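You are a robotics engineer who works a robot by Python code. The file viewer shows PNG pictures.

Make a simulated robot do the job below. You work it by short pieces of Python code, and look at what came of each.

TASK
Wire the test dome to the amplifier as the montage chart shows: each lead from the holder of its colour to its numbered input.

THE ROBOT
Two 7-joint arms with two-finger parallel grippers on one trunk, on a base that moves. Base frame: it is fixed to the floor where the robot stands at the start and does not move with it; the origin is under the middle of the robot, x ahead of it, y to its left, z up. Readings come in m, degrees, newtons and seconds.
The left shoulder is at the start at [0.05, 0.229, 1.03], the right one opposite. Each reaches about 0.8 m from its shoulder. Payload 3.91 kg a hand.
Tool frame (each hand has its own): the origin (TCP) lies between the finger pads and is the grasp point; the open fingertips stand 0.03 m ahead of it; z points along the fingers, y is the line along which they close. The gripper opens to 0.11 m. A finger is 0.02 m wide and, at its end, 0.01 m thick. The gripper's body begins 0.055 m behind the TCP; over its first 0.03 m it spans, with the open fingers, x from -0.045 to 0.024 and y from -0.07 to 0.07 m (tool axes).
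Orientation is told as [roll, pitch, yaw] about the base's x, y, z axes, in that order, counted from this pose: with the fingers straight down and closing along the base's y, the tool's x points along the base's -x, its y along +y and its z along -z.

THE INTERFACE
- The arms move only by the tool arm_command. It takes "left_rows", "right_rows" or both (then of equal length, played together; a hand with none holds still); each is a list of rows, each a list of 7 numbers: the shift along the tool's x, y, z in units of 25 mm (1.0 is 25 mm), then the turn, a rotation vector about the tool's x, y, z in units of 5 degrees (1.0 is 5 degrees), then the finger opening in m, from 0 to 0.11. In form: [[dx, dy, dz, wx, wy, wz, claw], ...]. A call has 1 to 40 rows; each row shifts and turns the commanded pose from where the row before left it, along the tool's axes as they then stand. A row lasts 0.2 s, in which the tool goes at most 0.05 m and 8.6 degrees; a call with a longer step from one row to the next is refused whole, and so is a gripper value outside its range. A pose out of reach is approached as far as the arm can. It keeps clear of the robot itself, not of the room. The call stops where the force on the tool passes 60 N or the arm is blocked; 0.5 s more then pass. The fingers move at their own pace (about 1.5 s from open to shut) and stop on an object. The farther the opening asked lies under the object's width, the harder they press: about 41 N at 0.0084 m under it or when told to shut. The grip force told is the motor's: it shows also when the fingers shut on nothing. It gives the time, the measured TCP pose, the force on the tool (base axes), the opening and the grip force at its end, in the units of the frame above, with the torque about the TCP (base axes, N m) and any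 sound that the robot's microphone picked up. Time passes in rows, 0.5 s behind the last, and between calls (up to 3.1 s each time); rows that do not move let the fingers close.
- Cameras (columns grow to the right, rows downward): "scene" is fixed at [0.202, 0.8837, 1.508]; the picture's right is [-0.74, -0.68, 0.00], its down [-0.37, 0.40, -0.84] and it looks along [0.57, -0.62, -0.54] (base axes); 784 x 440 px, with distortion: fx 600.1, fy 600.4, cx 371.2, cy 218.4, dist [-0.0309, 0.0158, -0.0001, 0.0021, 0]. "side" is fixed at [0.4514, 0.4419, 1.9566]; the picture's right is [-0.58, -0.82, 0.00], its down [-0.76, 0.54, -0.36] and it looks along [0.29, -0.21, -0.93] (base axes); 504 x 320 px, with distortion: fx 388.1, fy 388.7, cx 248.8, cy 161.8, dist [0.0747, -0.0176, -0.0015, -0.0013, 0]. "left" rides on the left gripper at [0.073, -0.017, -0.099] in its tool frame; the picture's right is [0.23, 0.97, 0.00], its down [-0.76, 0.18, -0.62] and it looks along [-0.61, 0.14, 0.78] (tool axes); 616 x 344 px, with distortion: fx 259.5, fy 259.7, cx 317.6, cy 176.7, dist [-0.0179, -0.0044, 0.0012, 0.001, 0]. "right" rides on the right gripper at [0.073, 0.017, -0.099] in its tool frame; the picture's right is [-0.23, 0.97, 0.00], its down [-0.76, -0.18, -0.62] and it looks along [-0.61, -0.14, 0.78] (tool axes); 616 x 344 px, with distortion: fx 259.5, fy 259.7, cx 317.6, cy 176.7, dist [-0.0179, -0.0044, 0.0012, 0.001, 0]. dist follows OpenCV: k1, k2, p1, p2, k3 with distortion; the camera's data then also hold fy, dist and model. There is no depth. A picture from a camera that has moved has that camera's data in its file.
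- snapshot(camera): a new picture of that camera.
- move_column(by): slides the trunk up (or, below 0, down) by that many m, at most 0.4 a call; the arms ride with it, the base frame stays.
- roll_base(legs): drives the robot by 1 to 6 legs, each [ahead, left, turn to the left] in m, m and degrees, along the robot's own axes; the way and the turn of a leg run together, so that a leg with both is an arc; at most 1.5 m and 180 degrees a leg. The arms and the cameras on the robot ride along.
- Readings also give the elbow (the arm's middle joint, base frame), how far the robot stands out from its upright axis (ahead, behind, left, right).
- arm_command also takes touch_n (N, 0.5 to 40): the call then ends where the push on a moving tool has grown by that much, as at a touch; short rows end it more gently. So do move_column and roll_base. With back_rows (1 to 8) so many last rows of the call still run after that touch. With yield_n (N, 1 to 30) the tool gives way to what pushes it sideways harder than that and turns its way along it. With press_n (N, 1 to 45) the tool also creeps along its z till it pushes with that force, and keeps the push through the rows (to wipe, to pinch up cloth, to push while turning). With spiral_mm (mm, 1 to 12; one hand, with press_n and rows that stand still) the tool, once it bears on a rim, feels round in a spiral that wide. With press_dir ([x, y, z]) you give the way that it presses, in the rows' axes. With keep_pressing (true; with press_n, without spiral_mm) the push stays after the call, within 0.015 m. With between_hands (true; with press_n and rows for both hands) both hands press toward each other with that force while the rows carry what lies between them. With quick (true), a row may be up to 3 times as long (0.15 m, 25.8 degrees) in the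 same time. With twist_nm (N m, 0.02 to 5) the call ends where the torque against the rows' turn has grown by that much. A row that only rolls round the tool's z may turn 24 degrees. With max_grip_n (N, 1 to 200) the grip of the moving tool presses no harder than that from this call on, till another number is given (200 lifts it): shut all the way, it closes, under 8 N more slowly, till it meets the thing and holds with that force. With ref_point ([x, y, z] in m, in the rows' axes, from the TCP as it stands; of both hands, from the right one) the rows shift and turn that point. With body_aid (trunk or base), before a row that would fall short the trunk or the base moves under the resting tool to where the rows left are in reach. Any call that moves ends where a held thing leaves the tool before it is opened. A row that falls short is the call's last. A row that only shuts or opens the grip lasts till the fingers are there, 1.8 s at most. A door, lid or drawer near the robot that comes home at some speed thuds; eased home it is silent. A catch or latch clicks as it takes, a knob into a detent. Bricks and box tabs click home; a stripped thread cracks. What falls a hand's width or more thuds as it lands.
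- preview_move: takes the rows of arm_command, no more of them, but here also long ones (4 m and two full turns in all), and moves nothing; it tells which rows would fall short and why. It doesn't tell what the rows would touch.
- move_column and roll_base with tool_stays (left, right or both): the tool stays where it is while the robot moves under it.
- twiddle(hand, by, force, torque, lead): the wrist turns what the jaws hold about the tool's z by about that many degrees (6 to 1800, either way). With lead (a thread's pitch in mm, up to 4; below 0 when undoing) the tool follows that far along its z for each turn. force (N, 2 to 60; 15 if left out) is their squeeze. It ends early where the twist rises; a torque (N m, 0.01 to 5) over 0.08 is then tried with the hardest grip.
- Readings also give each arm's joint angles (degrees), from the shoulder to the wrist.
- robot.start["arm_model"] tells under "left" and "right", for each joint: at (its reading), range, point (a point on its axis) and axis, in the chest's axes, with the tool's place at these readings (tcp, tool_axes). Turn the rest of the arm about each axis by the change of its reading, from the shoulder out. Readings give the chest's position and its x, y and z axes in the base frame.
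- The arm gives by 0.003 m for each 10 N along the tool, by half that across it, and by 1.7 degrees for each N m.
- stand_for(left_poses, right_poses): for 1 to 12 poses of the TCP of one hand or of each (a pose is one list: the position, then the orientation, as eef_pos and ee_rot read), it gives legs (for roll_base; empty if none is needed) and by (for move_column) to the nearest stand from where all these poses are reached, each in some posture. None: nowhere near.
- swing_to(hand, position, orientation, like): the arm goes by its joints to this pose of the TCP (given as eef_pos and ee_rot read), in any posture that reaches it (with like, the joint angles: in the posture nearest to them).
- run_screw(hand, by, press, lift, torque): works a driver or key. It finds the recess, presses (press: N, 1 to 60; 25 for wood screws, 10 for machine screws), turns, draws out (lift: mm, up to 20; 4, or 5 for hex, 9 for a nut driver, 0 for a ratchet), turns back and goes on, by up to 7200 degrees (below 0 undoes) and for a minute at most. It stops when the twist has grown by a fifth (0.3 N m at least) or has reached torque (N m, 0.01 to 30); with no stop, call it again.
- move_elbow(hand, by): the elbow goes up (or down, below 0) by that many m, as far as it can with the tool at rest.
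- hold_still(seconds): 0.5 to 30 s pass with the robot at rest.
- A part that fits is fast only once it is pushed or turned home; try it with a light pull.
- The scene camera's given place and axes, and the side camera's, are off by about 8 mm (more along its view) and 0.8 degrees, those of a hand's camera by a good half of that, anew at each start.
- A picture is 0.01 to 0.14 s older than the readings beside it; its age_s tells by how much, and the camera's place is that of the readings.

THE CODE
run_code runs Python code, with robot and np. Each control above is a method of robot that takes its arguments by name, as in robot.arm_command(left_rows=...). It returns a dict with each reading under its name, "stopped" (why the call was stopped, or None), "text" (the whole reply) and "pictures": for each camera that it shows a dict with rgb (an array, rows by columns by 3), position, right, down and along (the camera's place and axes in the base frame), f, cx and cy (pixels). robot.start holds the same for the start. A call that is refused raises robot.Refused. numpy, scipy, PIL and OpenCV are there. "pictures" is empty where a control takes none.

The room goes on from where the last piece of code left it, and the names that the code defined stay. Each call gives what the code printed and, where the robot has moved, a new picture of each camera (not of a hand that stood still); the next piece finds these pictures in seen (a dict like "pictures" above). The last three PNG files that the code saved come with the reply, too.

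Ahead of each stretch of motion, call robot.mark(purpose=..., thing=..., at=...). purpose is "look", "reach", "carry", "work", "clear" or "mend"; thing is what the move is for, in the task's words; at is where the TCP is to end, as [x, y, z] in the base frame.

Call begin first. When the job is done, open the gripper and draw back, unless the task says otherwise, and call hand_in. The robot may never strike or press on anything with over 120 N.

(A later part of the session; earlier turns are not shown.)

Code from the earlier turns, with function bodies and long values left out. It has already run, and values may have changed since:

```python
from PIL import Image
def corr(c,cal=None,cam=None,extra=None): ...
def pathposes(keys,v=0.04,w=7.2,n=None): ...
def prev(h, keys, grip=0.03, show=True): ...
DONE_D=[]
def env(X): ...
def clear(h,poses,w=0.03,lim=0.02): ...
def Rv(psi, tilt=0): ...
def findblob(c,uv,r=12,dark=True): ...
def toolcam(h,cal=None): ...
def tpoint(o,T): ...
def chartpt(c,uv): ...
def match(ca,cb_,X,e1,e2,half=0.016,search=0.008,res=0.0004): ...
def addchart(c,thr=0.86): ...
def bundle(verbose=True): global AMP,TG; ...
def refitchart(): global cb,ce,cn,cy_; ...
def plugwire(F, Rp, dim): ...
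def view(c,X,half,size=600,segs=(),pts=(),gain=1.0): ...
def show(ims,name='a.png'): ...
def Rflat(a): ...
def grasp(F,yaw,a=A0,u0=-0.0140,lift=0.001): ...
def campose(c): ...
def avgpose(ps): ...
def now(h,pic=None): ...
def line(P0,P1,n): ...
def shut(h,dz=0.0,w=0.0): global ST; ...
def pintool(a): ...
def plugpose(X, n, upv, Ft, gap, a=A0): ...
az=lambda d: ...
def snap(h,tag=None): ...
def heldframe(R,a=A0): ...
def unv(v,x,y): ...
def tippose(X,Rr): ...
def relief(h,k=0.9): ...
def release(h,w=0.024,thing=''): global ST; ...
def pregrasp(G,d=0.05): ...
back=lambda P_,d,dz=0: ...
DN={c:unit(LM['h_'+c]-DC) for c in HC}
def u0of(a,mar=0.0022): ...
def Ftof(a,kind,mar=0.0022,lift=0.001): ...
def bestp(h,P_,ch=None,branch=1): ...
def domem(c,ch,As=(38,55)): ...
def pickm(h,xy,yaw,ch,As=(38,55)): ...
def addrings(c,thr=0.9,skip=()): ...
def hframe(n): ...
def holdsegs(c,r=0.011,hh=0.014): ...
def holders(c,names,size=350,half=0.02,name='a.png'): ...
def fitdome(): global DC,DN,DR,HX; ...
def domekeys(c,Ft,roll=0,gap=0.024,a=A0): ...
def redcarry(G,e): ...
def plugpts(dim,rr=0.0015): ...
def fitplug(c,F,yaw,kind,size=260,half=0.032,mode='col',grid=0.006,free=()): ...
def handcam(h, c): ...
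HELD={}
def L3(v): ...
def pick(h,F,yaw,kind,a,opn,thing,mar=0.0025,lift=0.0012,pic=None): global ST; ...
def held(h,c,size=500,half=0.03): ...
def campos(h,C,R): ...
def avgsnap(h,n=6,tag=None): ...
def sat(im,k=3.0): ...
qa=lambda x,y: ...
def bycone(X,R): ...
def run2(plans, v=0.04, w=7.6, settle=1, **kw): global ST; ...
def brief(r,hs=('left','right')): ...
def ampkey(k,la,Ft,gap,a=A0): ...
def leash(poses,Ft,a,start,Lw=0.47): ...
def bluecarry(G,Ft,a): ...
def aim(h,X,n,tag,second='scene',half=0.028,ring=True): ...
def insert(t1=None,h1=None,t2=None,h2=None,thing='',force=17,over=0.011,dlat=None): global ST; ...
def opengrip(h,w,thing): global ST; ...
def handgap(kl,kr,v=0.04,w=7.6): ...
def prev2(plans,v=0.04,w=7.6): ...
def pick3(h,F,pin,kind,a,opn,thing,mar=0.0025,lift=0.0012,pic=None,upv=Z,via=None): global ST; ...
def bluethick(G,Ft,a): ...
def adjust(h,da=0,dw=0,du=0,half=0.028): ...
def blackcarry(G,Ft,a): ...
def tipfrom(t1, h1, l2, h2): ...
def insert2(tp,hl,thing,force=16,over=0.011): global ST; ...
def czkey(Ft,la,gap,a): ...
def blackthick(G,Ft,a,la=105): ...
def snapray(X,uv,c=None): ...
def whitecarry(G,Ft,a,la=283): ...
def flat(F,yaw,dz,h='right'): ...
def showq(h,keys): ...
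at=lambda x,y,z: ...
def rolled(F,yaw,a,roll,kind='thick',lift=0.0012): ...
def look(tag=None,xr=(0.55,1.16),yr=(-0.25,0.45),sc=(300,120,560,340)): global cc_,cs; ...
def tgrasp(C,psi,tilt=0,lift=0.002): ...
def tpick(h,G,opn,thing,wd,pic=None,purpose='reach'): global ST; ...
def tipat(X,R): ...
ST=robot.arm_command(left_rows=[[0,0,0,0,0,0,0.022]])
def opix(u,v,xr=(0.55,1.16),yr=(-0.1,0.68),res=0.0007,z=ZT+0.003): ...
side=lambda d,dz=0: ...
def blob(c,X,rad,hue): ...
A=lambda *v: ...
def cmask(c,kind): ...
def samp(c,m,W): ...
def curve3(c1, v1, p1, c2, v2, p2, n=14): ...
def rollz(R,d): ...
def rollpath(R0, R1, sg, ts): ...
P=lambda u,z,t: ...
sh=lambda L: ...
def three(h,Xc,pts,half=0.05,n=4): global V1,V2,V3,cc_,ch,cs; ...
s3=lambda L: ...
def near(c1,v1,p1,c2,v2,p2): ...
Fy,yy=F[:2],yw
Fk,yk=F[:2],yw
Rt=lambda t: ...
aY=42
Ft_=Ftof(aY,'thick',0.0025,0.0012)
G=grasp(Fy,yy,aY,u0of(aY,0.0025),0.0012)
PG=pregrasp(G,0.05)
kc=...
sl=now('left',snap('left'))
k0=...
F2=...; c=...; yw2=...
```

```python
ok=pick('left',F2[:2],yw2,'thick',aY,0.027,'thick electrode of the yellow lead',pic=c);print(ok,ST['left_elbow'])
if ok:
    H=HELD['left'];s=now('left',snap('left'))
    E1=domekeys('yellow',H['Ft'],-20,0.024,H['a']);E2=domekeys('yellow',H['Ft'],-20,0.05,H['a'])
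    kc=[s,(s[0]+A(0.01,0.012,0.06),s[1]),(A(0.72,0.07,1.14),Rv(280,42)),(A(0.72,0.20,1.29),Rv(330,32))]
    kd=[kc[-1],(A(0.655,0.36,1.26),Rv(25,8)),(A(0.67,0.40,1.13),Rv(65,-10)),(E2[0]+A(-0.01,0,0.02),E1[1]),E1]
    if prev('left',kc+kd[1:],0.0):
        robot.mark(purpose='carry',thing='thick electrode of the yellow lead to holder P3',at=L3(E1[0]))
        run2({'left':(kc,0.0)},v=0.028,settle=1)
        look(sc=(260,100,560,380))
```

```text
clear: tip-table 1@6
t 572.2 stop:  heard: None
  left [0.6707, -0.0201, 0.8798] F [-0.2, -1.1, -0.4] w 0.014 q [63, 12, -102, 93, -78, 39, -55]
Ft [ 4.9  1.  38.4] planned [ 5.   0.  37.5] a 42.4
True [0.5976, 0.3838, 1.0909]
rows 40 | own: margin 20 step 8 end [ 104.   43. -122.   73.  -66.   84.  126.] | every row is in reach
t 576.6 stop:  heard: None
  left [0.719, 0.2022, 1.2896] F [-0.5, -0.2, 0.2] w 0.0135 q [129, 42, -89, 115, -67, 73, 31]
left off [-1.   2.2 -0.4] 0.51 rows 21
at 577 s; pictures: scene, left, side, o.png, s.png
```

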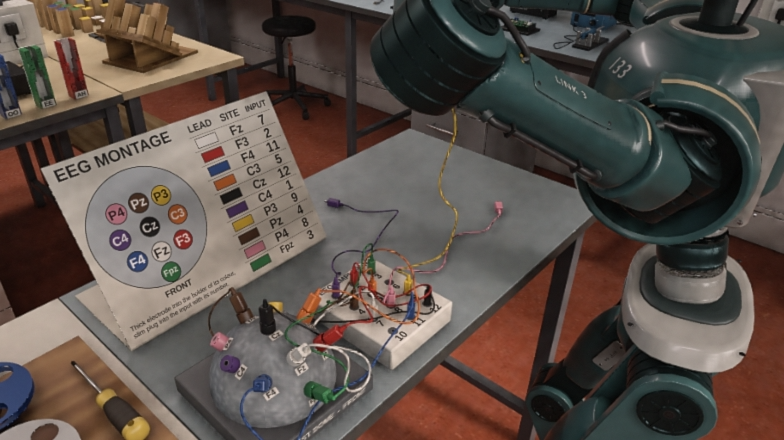

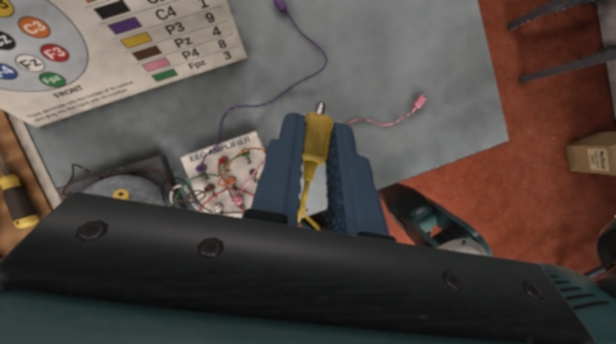

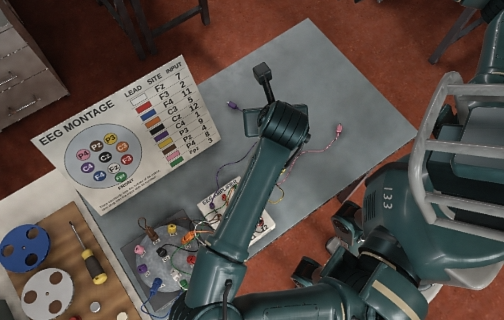

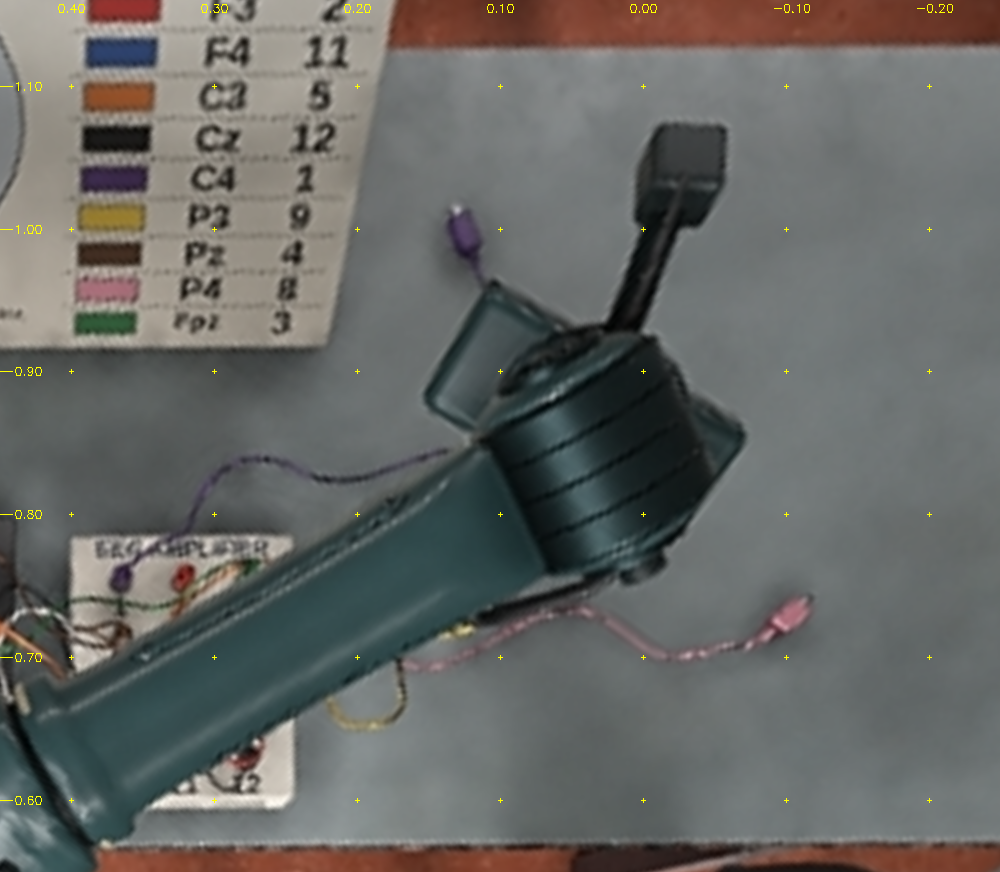

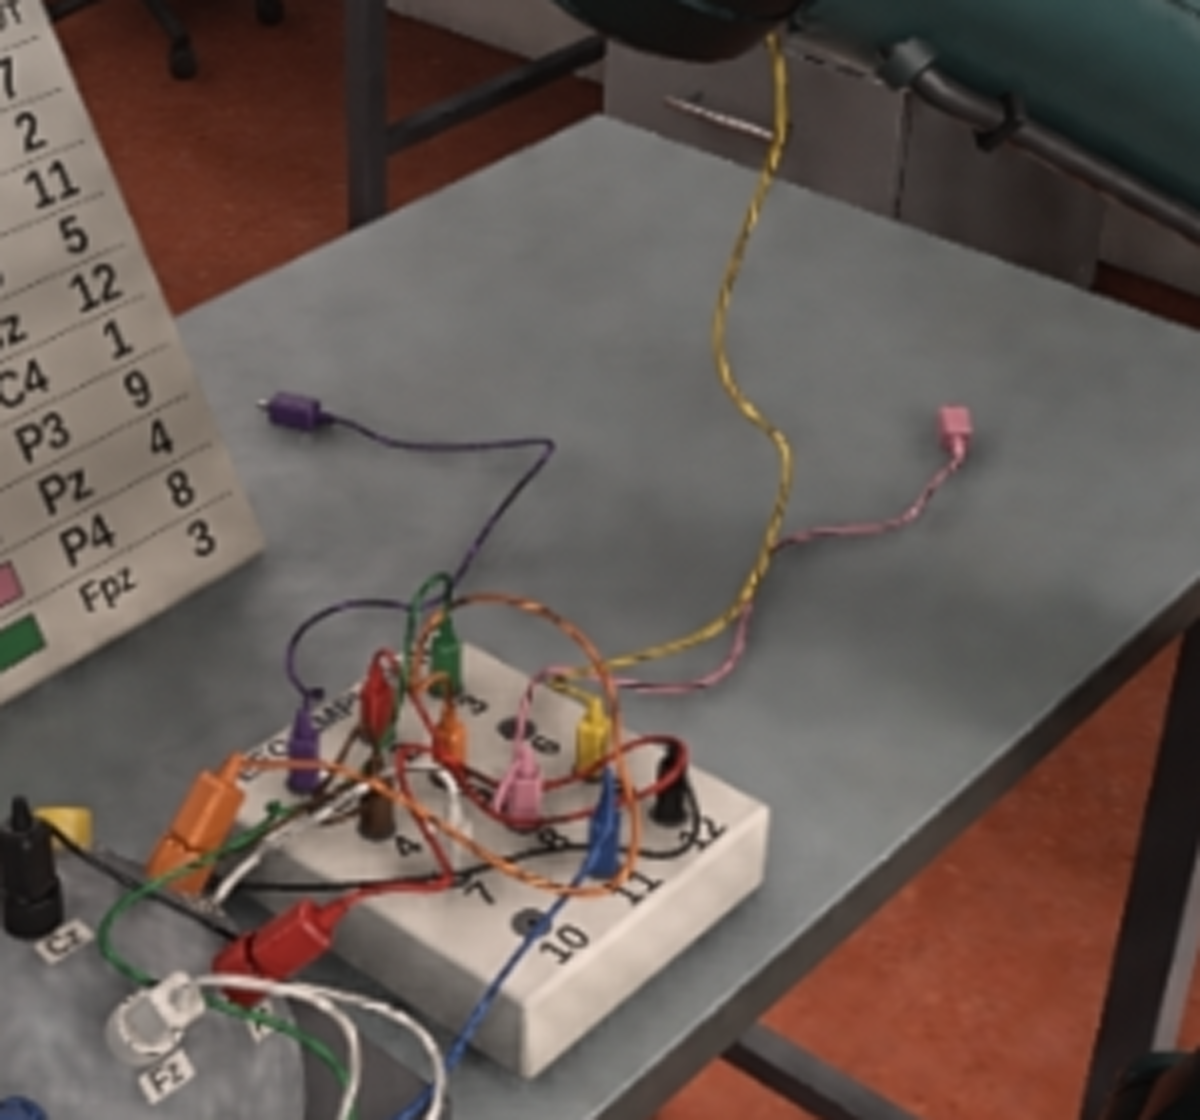

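```python
s=now('left',snap('left'))
kd=[s,(A(0.68,0.37,1.33),Rv(15,20)),(A(0.68,0.47,1.26),Rv(50,0)),(A(0.73,0.45,1.12),Rv(85,-10)),E2,E1]
showq('left',kd);print(clear('left',pathposes(kd),0.014,0.03))
if prev('left',kd,0.0):
    run2({'left':(kd,0.0)},v=0.024,settle=2)
    seen['left']=avgsnap('left',4);aim('left',HX['yellow'],DN['yellow'],'yP',second='scene',ring=False)
    look(sc=(200,200,480,440))
```

```text
[0.719 0.202 1.29 ] 29 [118.  41. -76. 115. -74.  81.  35.]
[0.68 0.37 1.33] 17 [ 147.   53. -105.  106.  -65.   98.   51.]
[0.68 0.47 1.26] 13 [ 151.   53. -134.   93.  -57.   98.   63.]
[0.73 0.45 1.12] 29 [ 120.   57. -117.   93.  -65.   86.  101.]
[0.778 0.462 1.028] 26 [ 103.   41. -116.   71.  -67.   89.  128.]
[0.766 0.475 1.009] 29 [ 102.   44. -118.   73.  -68.   86.  127.]
tip-hold 28@24
rows 25 | own: margin 15 step 8 end [ 104.   43. -122.   73.  -65.   85.  126.] | every row is in reach
t 582.7 stop:  heard: None
  left [0.7659, 0.4759, 1.0098] F [0.1, 0.4, 0.4] w 0.0135 q [106, 41, -125, 73, -63, 83, 125]
left off [0.2 0.5 0.5] 0.54 rows 30
tip-hole [ 7.7 -6.2  9.8] along 13.9 tilt 0.4
at 583 s; pictures: scene, left, side, a.png, o.png, s.png
```

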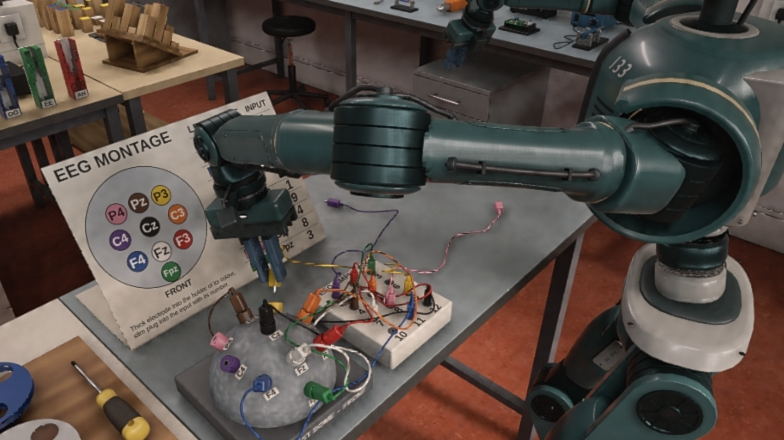

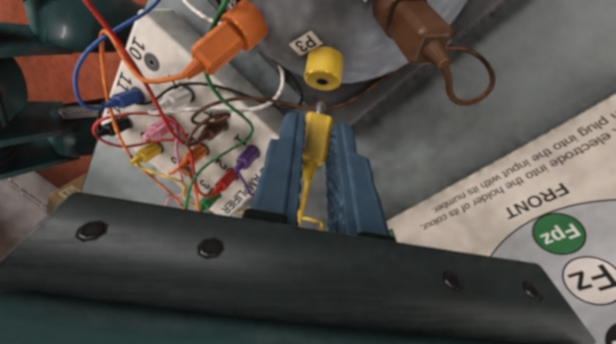

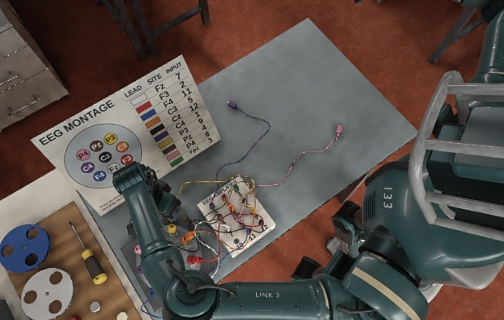

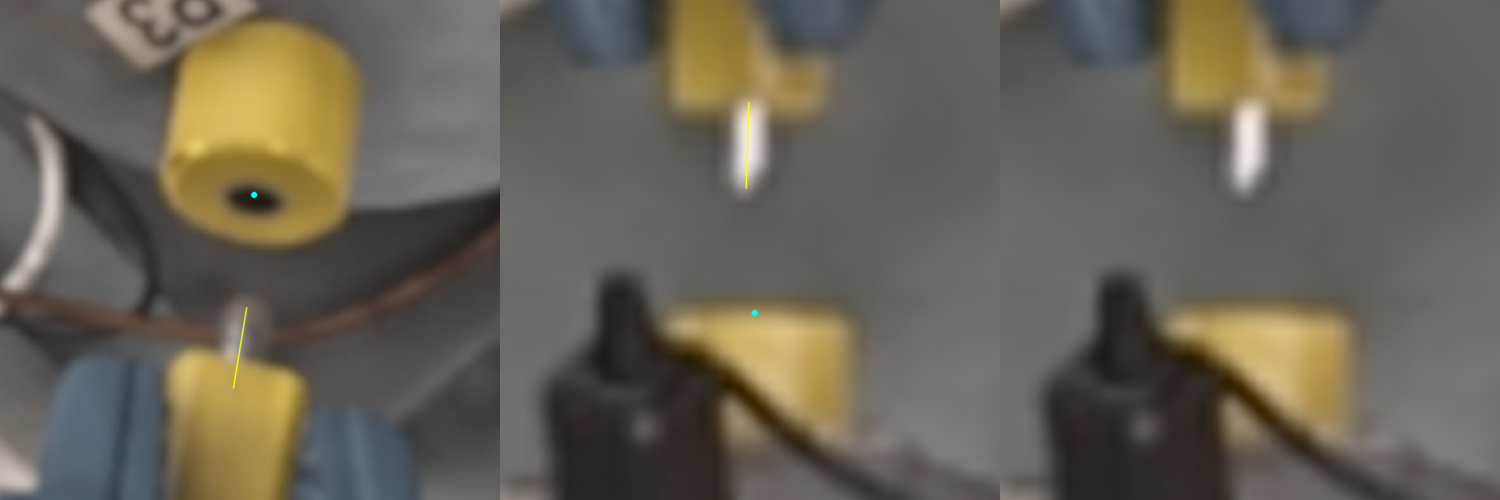

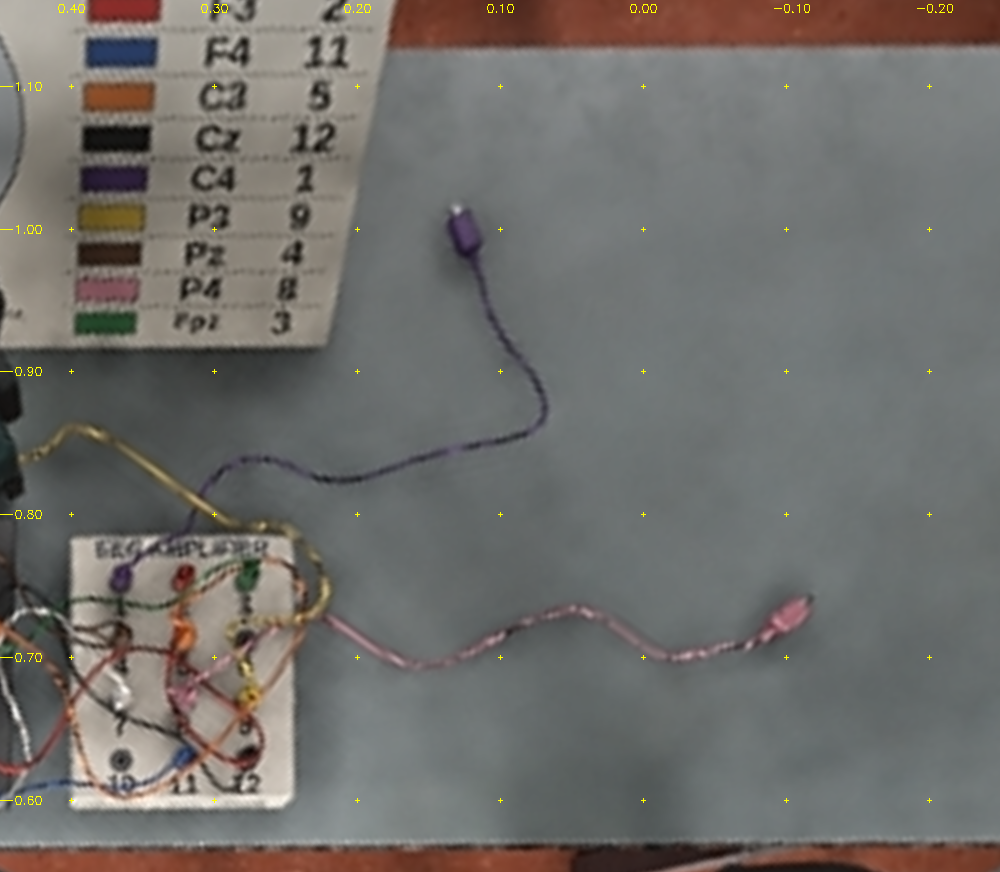

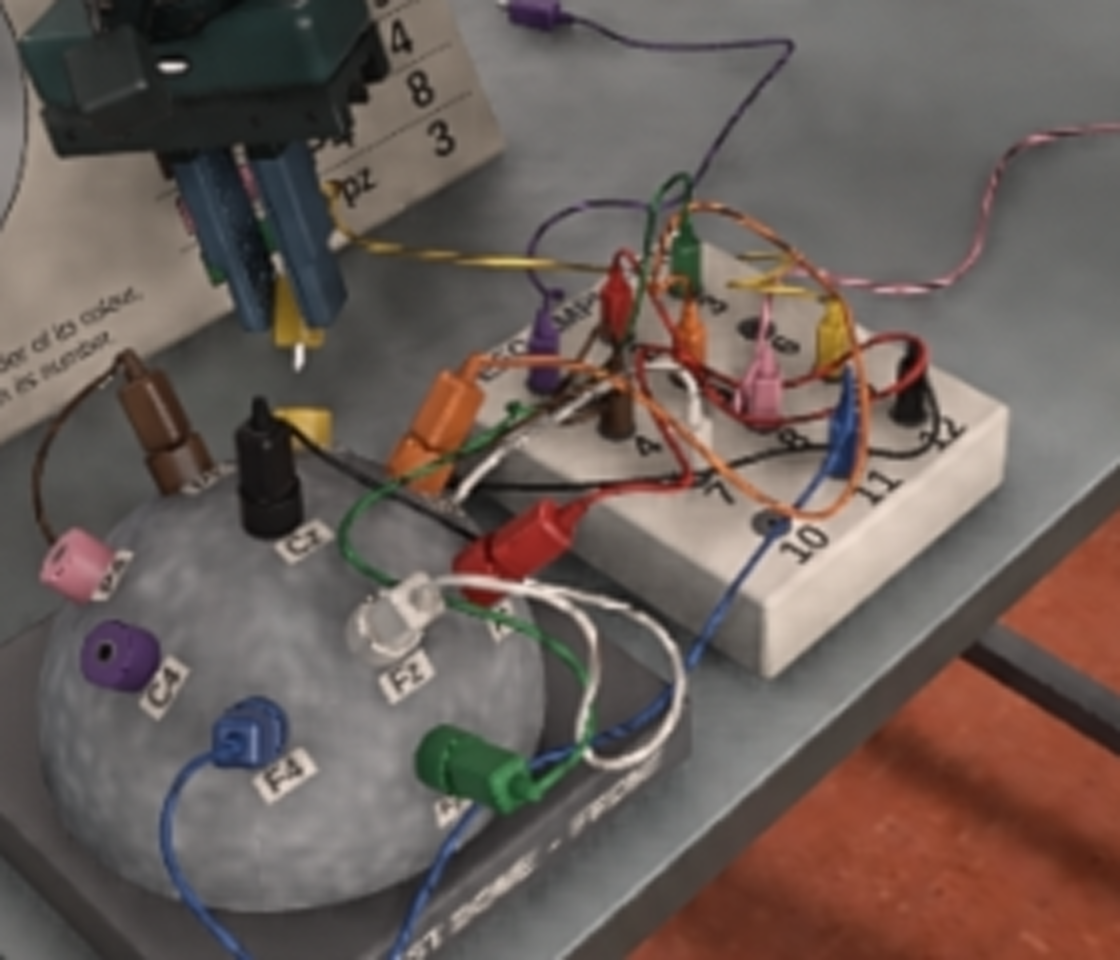

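```python
print(insert((248,304),(255,197),thing='thick electrode of the yellow lead into holder P3',force=16))
```

```text
tip vs model [-0.1  0.3 -0.1] hole vs map [ 0.3 -0.1  0. ]
shift [-0.7 -1.1 -0.3] gap 13.4
t 586.5 stop: stopped in row 15 (left hand): the force on the tool changed by as much as was asked; the  heard: snap
  left [0.7538, 0.4879, 0.9933] F [0.6, -4.8, 2.0] w 0.014 q [103, 45, -123, 74, -65, 82, 125]
depth 9.1 side [-0.2  0.   0.2]
snap
at 586 s; pictures: scene, left, side, a.png
```

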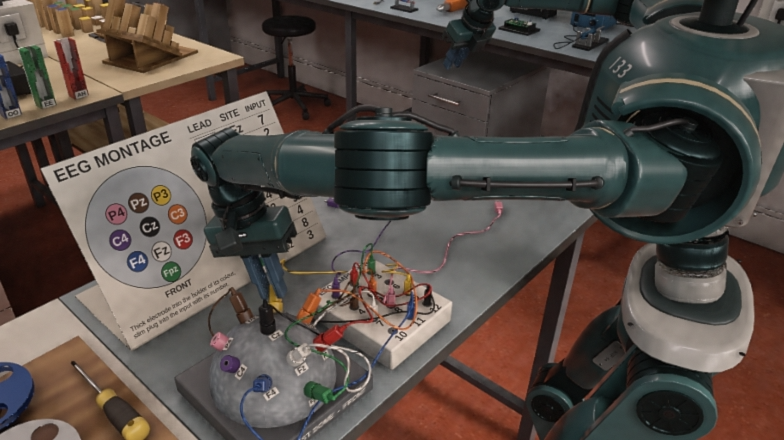

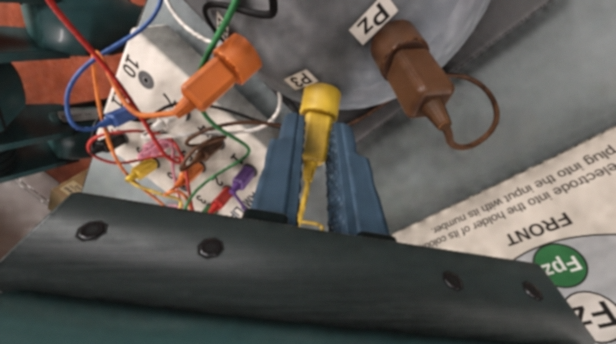

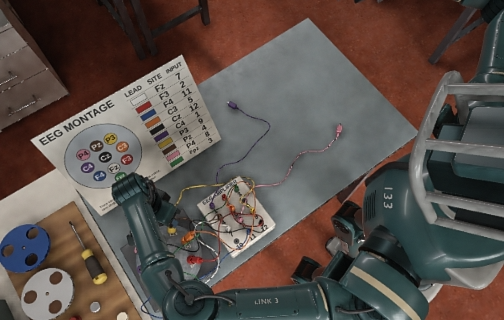

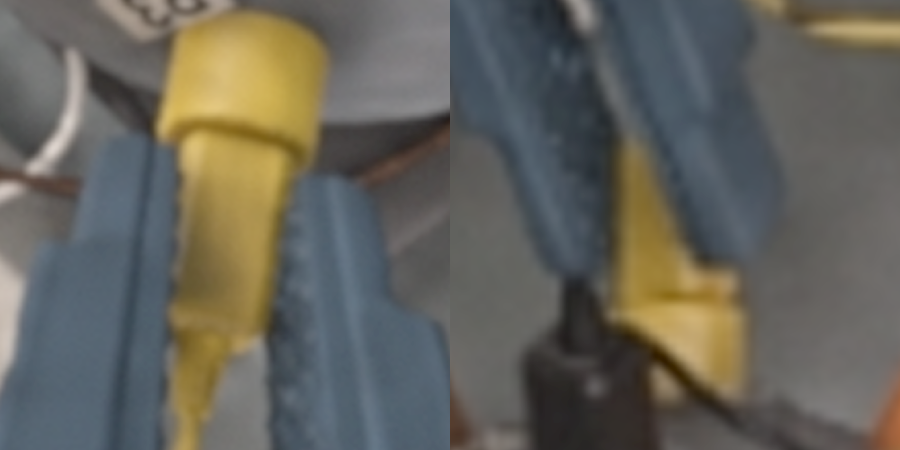

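```python
DONE_D.append('yellow')
cs=corr(avgsnap('side',10));cc_=corr(avgsnap('scene',10))
Xc=A(0.72,0.30,0.92);V1=view(cc_,Xc,0.12,950,gain=1.2);V2=view(cs,Xc,0.12,950,gain=1.2);show([V1,V2])
c=avgsnap('left',6);ch=handcam('left',c);Image.fromarray(view(ch,Xc,0.12,800,gain=1.3)[0]).save('o.png')
```

```text
at 586 s; pictures: a.png, o.png
```

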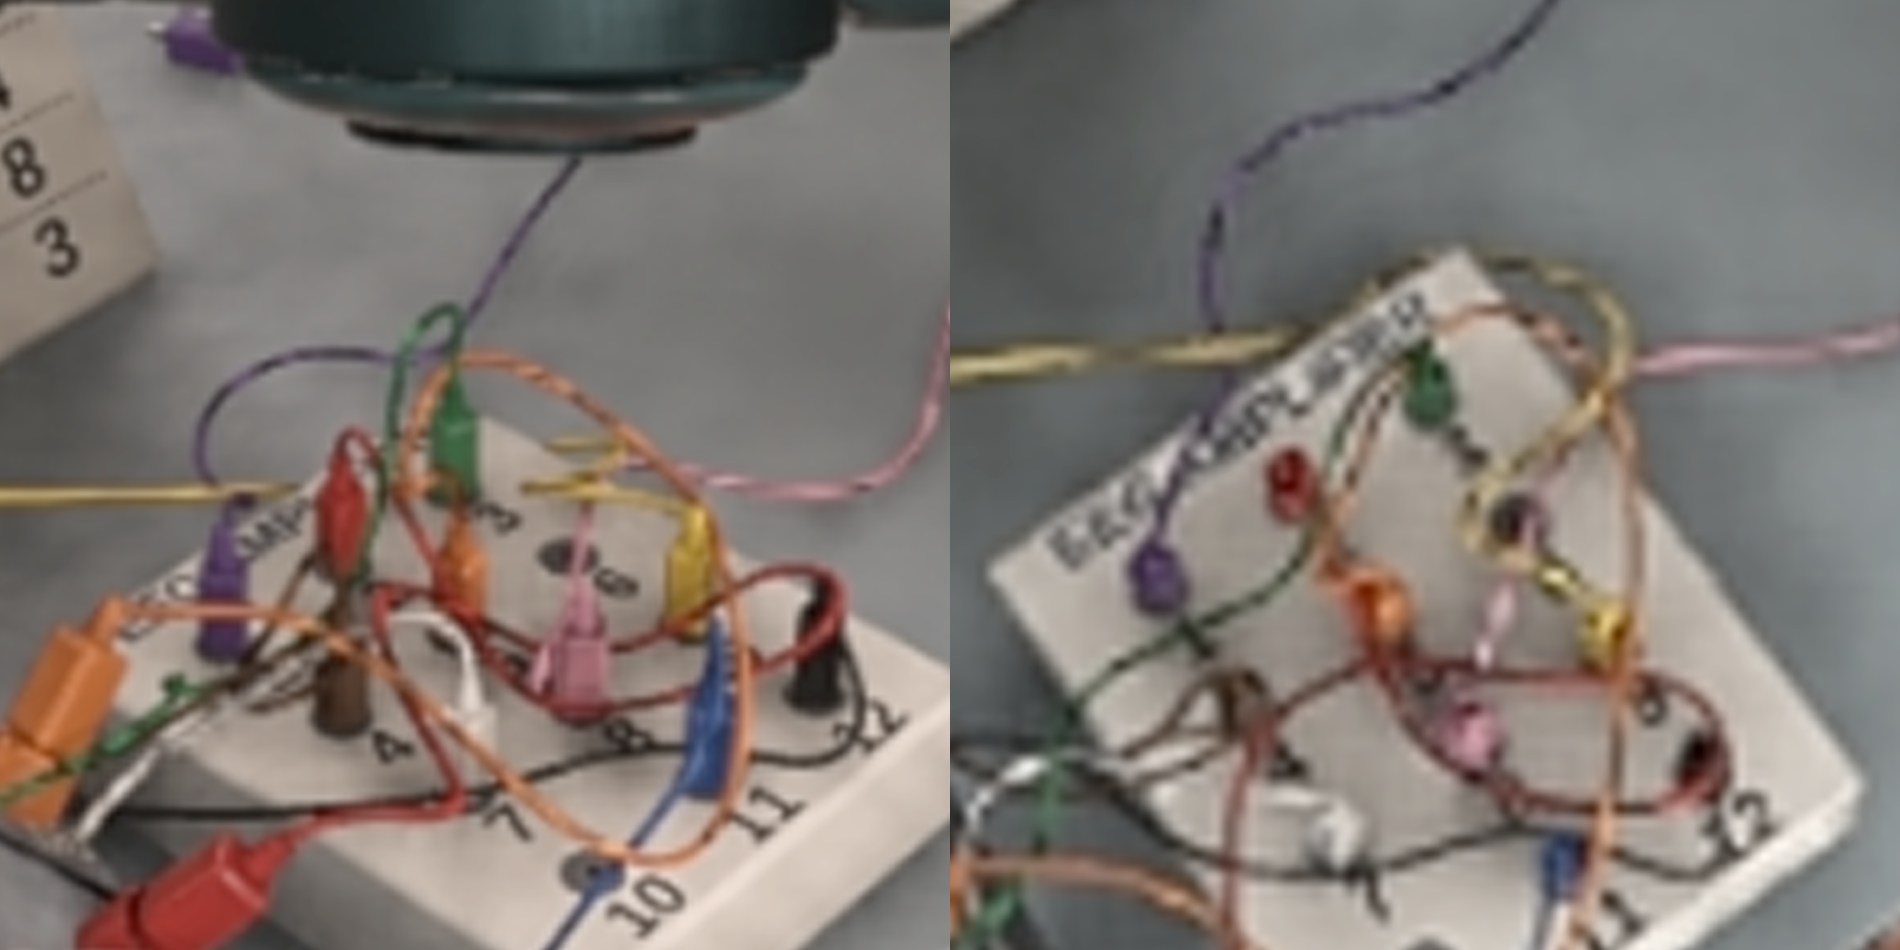

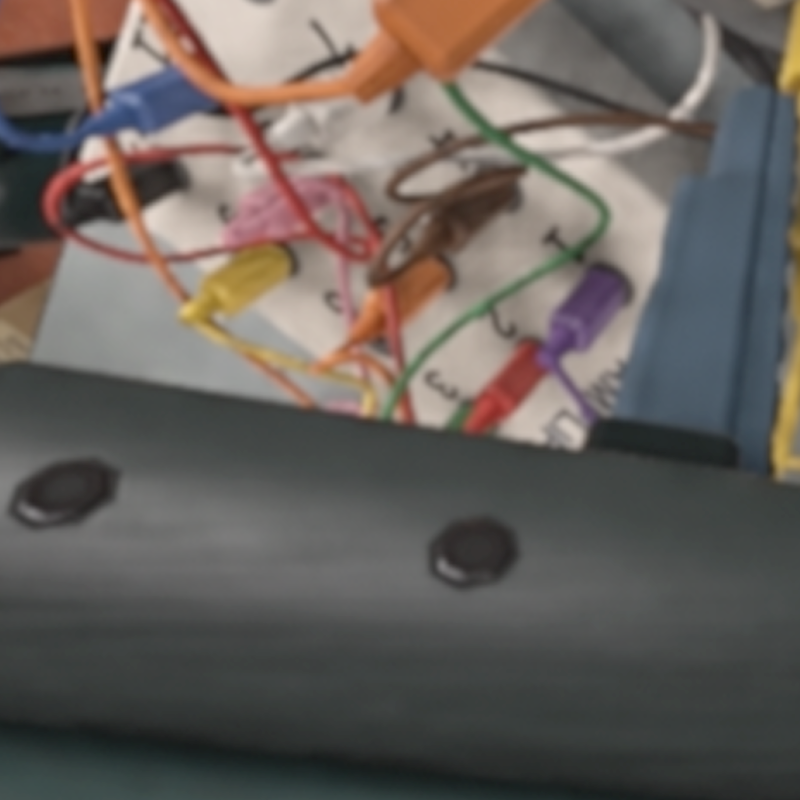

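```python
F,yw,v3=fitplug(cs,Fk,yk,'thick');Fk,yk=F[:2],yw
sl=now('left',snap('left'));aK=40;Ft_=Ftof(aK,'thick',0.0025,0.0012)
G=grasp(Fk,yk,aK,u0of(aK,0.0025),0.0012);PG=pregrasp(G,0.05)
k0=[sl,back(sl,0.05,0.01),(A(0.80,0.38,1.12),Rv(65,-3)),(A(0.80,0.19,1.10),Rv(5,15)),(A(0.75,0.02,1.01),Rv(322,38)),PG]
showq('left',k0+[G]);prev('left',k0+[G],0.026);print(clear('left',pathposes(k0[1:]+[G]),0.026,0.04))
for roll in (0,10,20):
    E1=domekeys('pink',Ft_,roll,0.022,aK);E2=domekeys('pink',Ft_,roll,0.04,aK)
    kc=[G,(G[0]+A(0.005,0.012,0.06),G[1]),(A(0.75,0.02,1.11),Rv(305,42)),(A(0.74,0.20,1.27),Rv(285,28)),(A(0.73,0.38,1.29),Rv(260,12)),(A(0.755,0.54,1.18),Rv(235,0)),(E2[0]+A(-0.005,-0.005,0.03),E1[1]),E1]
    print(roll);prev('left',k0+kc,0.02);print(clear('left',pathposes(kc),0.014,0.03),'|',clear('left',[domekeys('pink',Ft_,roll,0.0,aK)],0.024,0.03))
showq('left',kc)
```

```text
fit [ 0.7339 -0.1081  0.857 ] yaw -52.6 moved [ 0.1 -0.4  0. ] 
[0.754 0.488 0.993] 27 [ 102.   46. -120.   74.  -68.   84.  126.]
[0.765 0.493 1.052] 25 [ 108.   44. -121.   71.  -64.   90.  124.]
[0.8  0.38 1.12] 29 [ 118.   37. -118.   85.  -64.   83.   89.]
[0.8  0.19 1.1 ] 40 [ 113.   22. -107.  103.  -85.   72.   69.]
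[0.75 0.02 1.01] 28 [  75.   12.  -90.  116. -135.   69.   54.]
[ 0.704 -0.069  0.928] 4 [  56.    6.  -97.  109. -160.   53.   47.]
[ 0.715 -0.083  0.878] 1 [  44.    4.  -92.   99. -163.   49.   36.]
rows 32 | own: margin 0 step 8 end [  50.    4.  -99.   99. -164.   47.   45.] | every row is in reach
tip-table 1@29 fing-table 16@29 body-table 28@29 tip-dplug 38@0
0
rows 59 | own: margin 1 step 12 end [ 100.   50. -118.   57.  -70.   82. -149.] | every row is in reach
tip-table 20@0 tip-hold 25@29 | tip-hold 8@0 tip-dome 16@0 fing-dplug 19@0 tip-dplug 23@0
10
rows 59 | own: margin 1 step 12 end [ 100.   46. -119.   55.  -74.   85. -140.] | every row is in reach
tip-table 20@0 tip-hold 25@29 | tip-hold 8@0 tip-dome 16@0 fing-dplug 16@0 tip-dplug 24@0
20
rows 59 | own: margin 1 step 12 end [ 100.   41. -124.   51.  -73.   88. -132.] | every row is in reach
tip-table 20@0 tip-hold 25@29 | tip-hold 8@0 tip-dome 16@0 fing-dplug 16@0 tip-dplug 24@0
[ 0.715 -0.083  0.878] 1 [  44.    4.  -92.   99. -163.   49.   36.]
[ 0.72  -0.071  0.938] 8 [  58.    5.  -96.  107. -156.   52.   45.]
[0.75 0.02 1.11] 28 [  59.    7.  -57.  116. -125.   87.   18.]
[0.74 0.2  1.27] 41 [127.  38. -99. 100. -45.  74. -30.]
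[0.73 0.38 1.29] 18 [ 143.   40. -126.   83.  -41.   97.  -82.]
[0.755 0.54  1.18 ] 21 [ 126.   51. -121.   74.  -69.   94. -123.]
[0.772 0.606 1.049] 22 [ 105.   40. -125.   49.  -72.   92. -134.]
[0.768 0.603 1.007] 24 [  97.   43. -114.   51.  -80.   91. -131.]
at 586 s; pictures: scene, side
```

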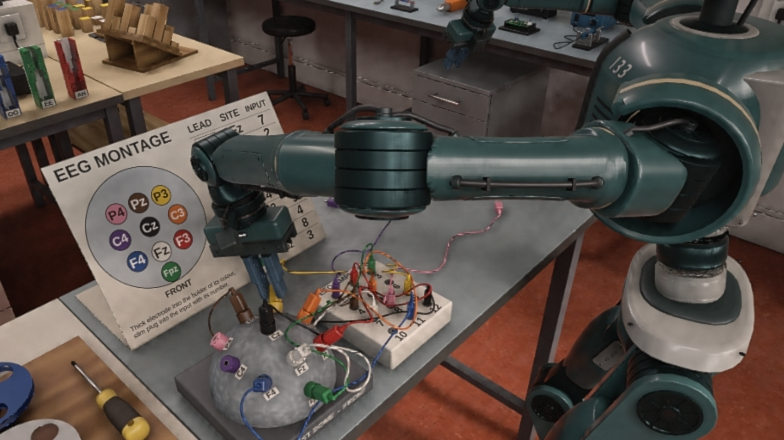

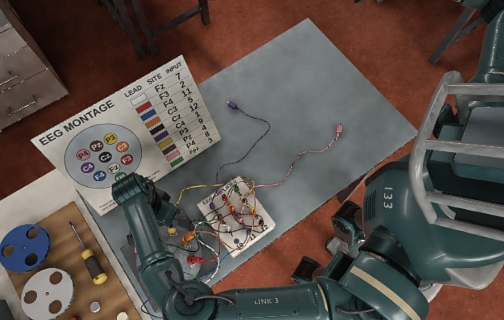

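```python
for a_ in (40,46,52,58):
    for dy in (0,-5):
        G_=grasp(Fk,yk+dy,a_,u0of(a_,0.0025),0.0012);m,q=bestp('left',G_,None,1);m2,q2=bestp('left',G_,None,-1)
        Ft_=Ftof(a_,'thick',0.0025,0.0012)
        e=[(r,round(bestp('left',domekeys('pink',Ft_,r,0.01,a_),None,1)[0])) for r in (-10,0,10,20)]
        print(a_,dy,round(m),None if q is None else q.round(),round(m2),None if q2 is None else q2.round(),e)
```

```text
40 0 1 [  44.    4.  -92.   99. -163.   49.   36.] 27 [  44.    4.  -92.   99.   17.  -49. -144.] [(-10, 16), (0, 26), (10, 30), (20, 25)]
40 -5 7 [  45.    5.  -91.   98. -157.   45.   28.] 28 [  50.    5.  -97.   98.   23.  -43. -144.] [(-10, 16), (0, 26), (10, 30), (20, 25)]
46 0 9 [  62.   -1. -106.   98. -155.   48.   53.] 25 [  46.    2.  -91.   98.   23.  -55. -147.] [(-10, 20), (0, 31), (10, 31), (20, 28)]
46 -5 14 [  58.    1. -101.   97. -150.   46.   39.] 24 [  58.    1. -101.   97.   30.  -46. -141.] [(-10, 20), (0, 31), (10, 31), (20, 28)]
52 0 18 [  63.   -3. -105.   96. -146.   52.   48.] 22 [  47.   -1.  -90.   96.   29.  -61. -149.] [(-10, 25), (0, 36), (10, 34), (20, 31)]
52 -5 21 [  59.   -1. -100.   95. -143.   52.   35.] 22 [  59.   -1. -100.   95.   37.  -52. -145.] [(-10, 25), (0, 36), (10, 34), (20, 31)]
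58 0 18 [  54.   -5.  -94.   93. -143.   64.   33.] 19 [  48.   -4.  -89.   93.   34.  -67. -152.] [(-10, 29), (0, 40), (10, 37), (20, 33)]
58 -5 19 [  49.   -4.  -88.   93. -142.   65.   22.] 19 [  60.   -4.  -98.   93.   44.  -58. -149.] [(-10, 29), (0, 40), (10, 37), (20, 33)]
at 586 s; pictures: none, as the robot has not moved
```

```python
aK=52;G=grasp(Fk,yk,aK,u0of(aK,0.0025),0.0012);PG=pregrasp(G,0.05)
opengrip('left',0.022,'thick electrode of the yellow lead')
sl=now('left',snap('left'))
k0=[sl,back(sl,0.05,0.01),(A(0.80,0.38,1.12),Rv(65,-3)),(A(0.80,0.19,1.10),Rv(5,12)),(A(0.755,0.02,1.01),Rv(322,28)),PG]
if prev('left',k0+[G],0.026):
    run2({'left':(k0[:2],0.022)},v=0.018,settle=0)
    robot.mark(purpose='reach',thing='thick electrode of the pink lead',at=L3(G[0]))
    run2({'left':(k0[1:],((0,1),(0.022,0.028)))},v=0.04,settle=2);print(ST['left_elbow'])
    c=avgsnap('left',4);seen['left']=c;ch=handcam('left',c)
    F2,yw2,v2=fitplug(ch,Fk,yk,'thick');show([v2,view(ch,np.r_[Fk,0.855],0.06,500,gain=1.2)])
```

```text
t 587.2 stop:  heard: None
  left [0.7532, 0.4876, 0.993] F [0.1, -0.5, 0.6] w 0.0219 q [103, 45, -123, 74, -65, 82, 125]
rows 31 | own: margin 18 step 6 end [  64.   -4. -106.   96. -145.   52.   49.] | every row is in reach
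t 588.8 stop:  heard: None
  left [0.7656, 0.4923, 1.0518] F [-0.2, -0.2, -1.3] w 0.0219 q [108, 43, -121, 70, -63, 90, 124]
left off [ 1.  -1.   0.8] 0.14 rows 6
t 595.0 stop:  heard: None
  left [0.7037, -0.0726, 0.9318] F [0.7, 0.3, 0.2] w 0.0273 q [86, -6, -115, 105, -139, 46, 68]
left off [-2.2 -1.1  1. ] 0.24 rows 29
[0.6572, 0.2943, 1.2014]
fit [ 0.7347 -0.1092  0.857 ] yaw -51.8 moved [ 0.8 -1.2  0. ]
at 595 s; pictures: scene, left, side, a.png
```

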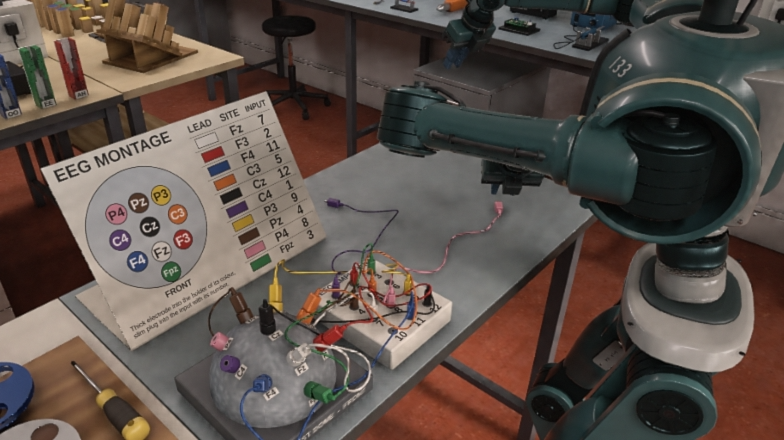

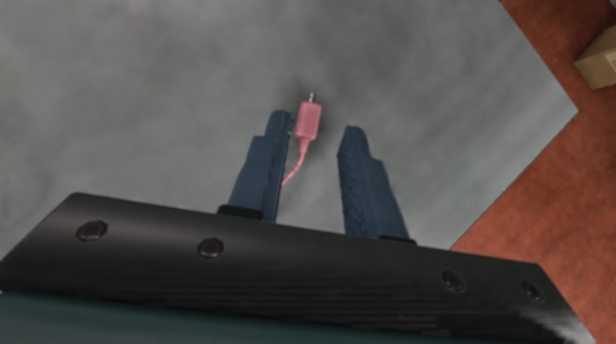

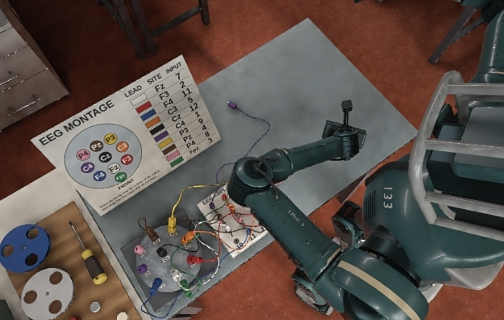

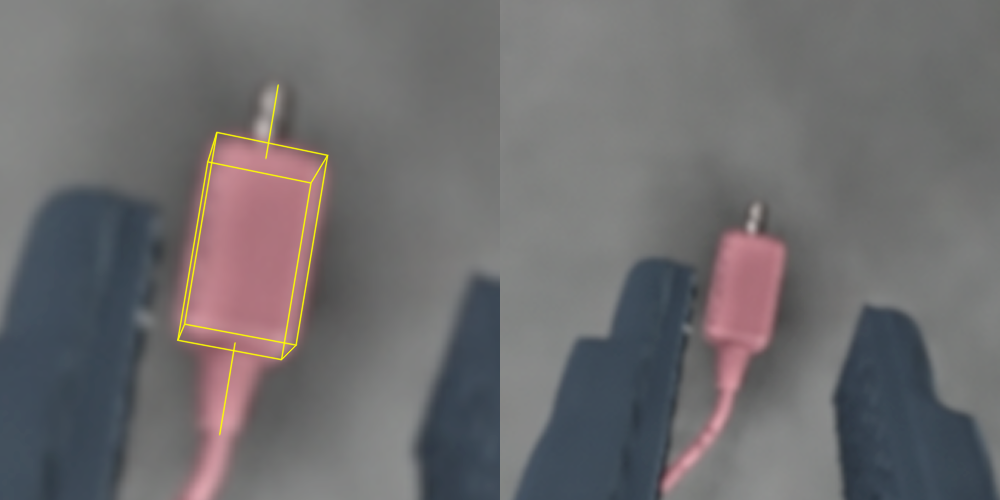

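```python
ok=pick('left',F2[:2],yw2,'thick',aK,0.027,'thick electrode of the pink lead',pic=c);print(ok,ST['left_elbow'])
if ok:
    H=HELD['left'];s=now('left',snap('left'))
    E1=domekeys('pink',H['Ft'],8,0.022,H['a']);E2=domekeys('pink',H['Ft'],8,0.04,H['a'])
    kc=[s,(s[0]+A(0.003,0.015,0.06),s[1]),(A(0.745,0.03,1.11),Rv(303,34)),(A(0.735,0.21,1.27),Rv(285,22))]
    kd=[kc[-1],(A(0.725,0.39,1.28),Rv(260,10)),(A(0.745,0.54,1.17),Rv(235,0)),(E2[0]+A(-0.005,-0.005,0.03),E1[1]),E1]
    if prev('left',kc+kd[1:],0.0):
        robot.mark(purpose='carry',thing='thick electrode of the pink lead to holder P4',at=L3(E1[0]))
        run2({'left':(kc,0.0)},v=0.025,settle=2)
        print({k:v for k,v in ST.items() if 'mean' in k})
        look(sc=(260,100,560,380))
```

```text
clear: tip-table 1@6
t 597.2 stop:  heard: None
  left [0.7173, -0.0864, 0.88] F [-0.7, 0.8, 0.4] w 0.0137 q [79, -10, -119, 95, -144, 42, 68]
Ft [ 8.   0.6 35.5] planned [ 7.9  0.  36.3] a 51.8
True [0.6525, 0.2733, 1.1622]
rows 29 | own: margin 17 step 12 end [ 105.   53. -121.   72.  -85.   75. -130.] | every row is in reach
t 602.3 stop:  heard: None
  left [0.7368, 0.2088, 1.2702] F [0.6, -0.6, -0.9] w 0.0137 q [119, 36, -88, 98, -53, 85, -24]
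left off [ 1.8 -1.2  0.2] 0.39 rows 25
{'left_mean force': [-0.23, 0.34, 0.11], 'right_mean force': [0.3, 0.38, 0.1]}
at 602 s; pictures: scene, left, side, o.png, s.png
```

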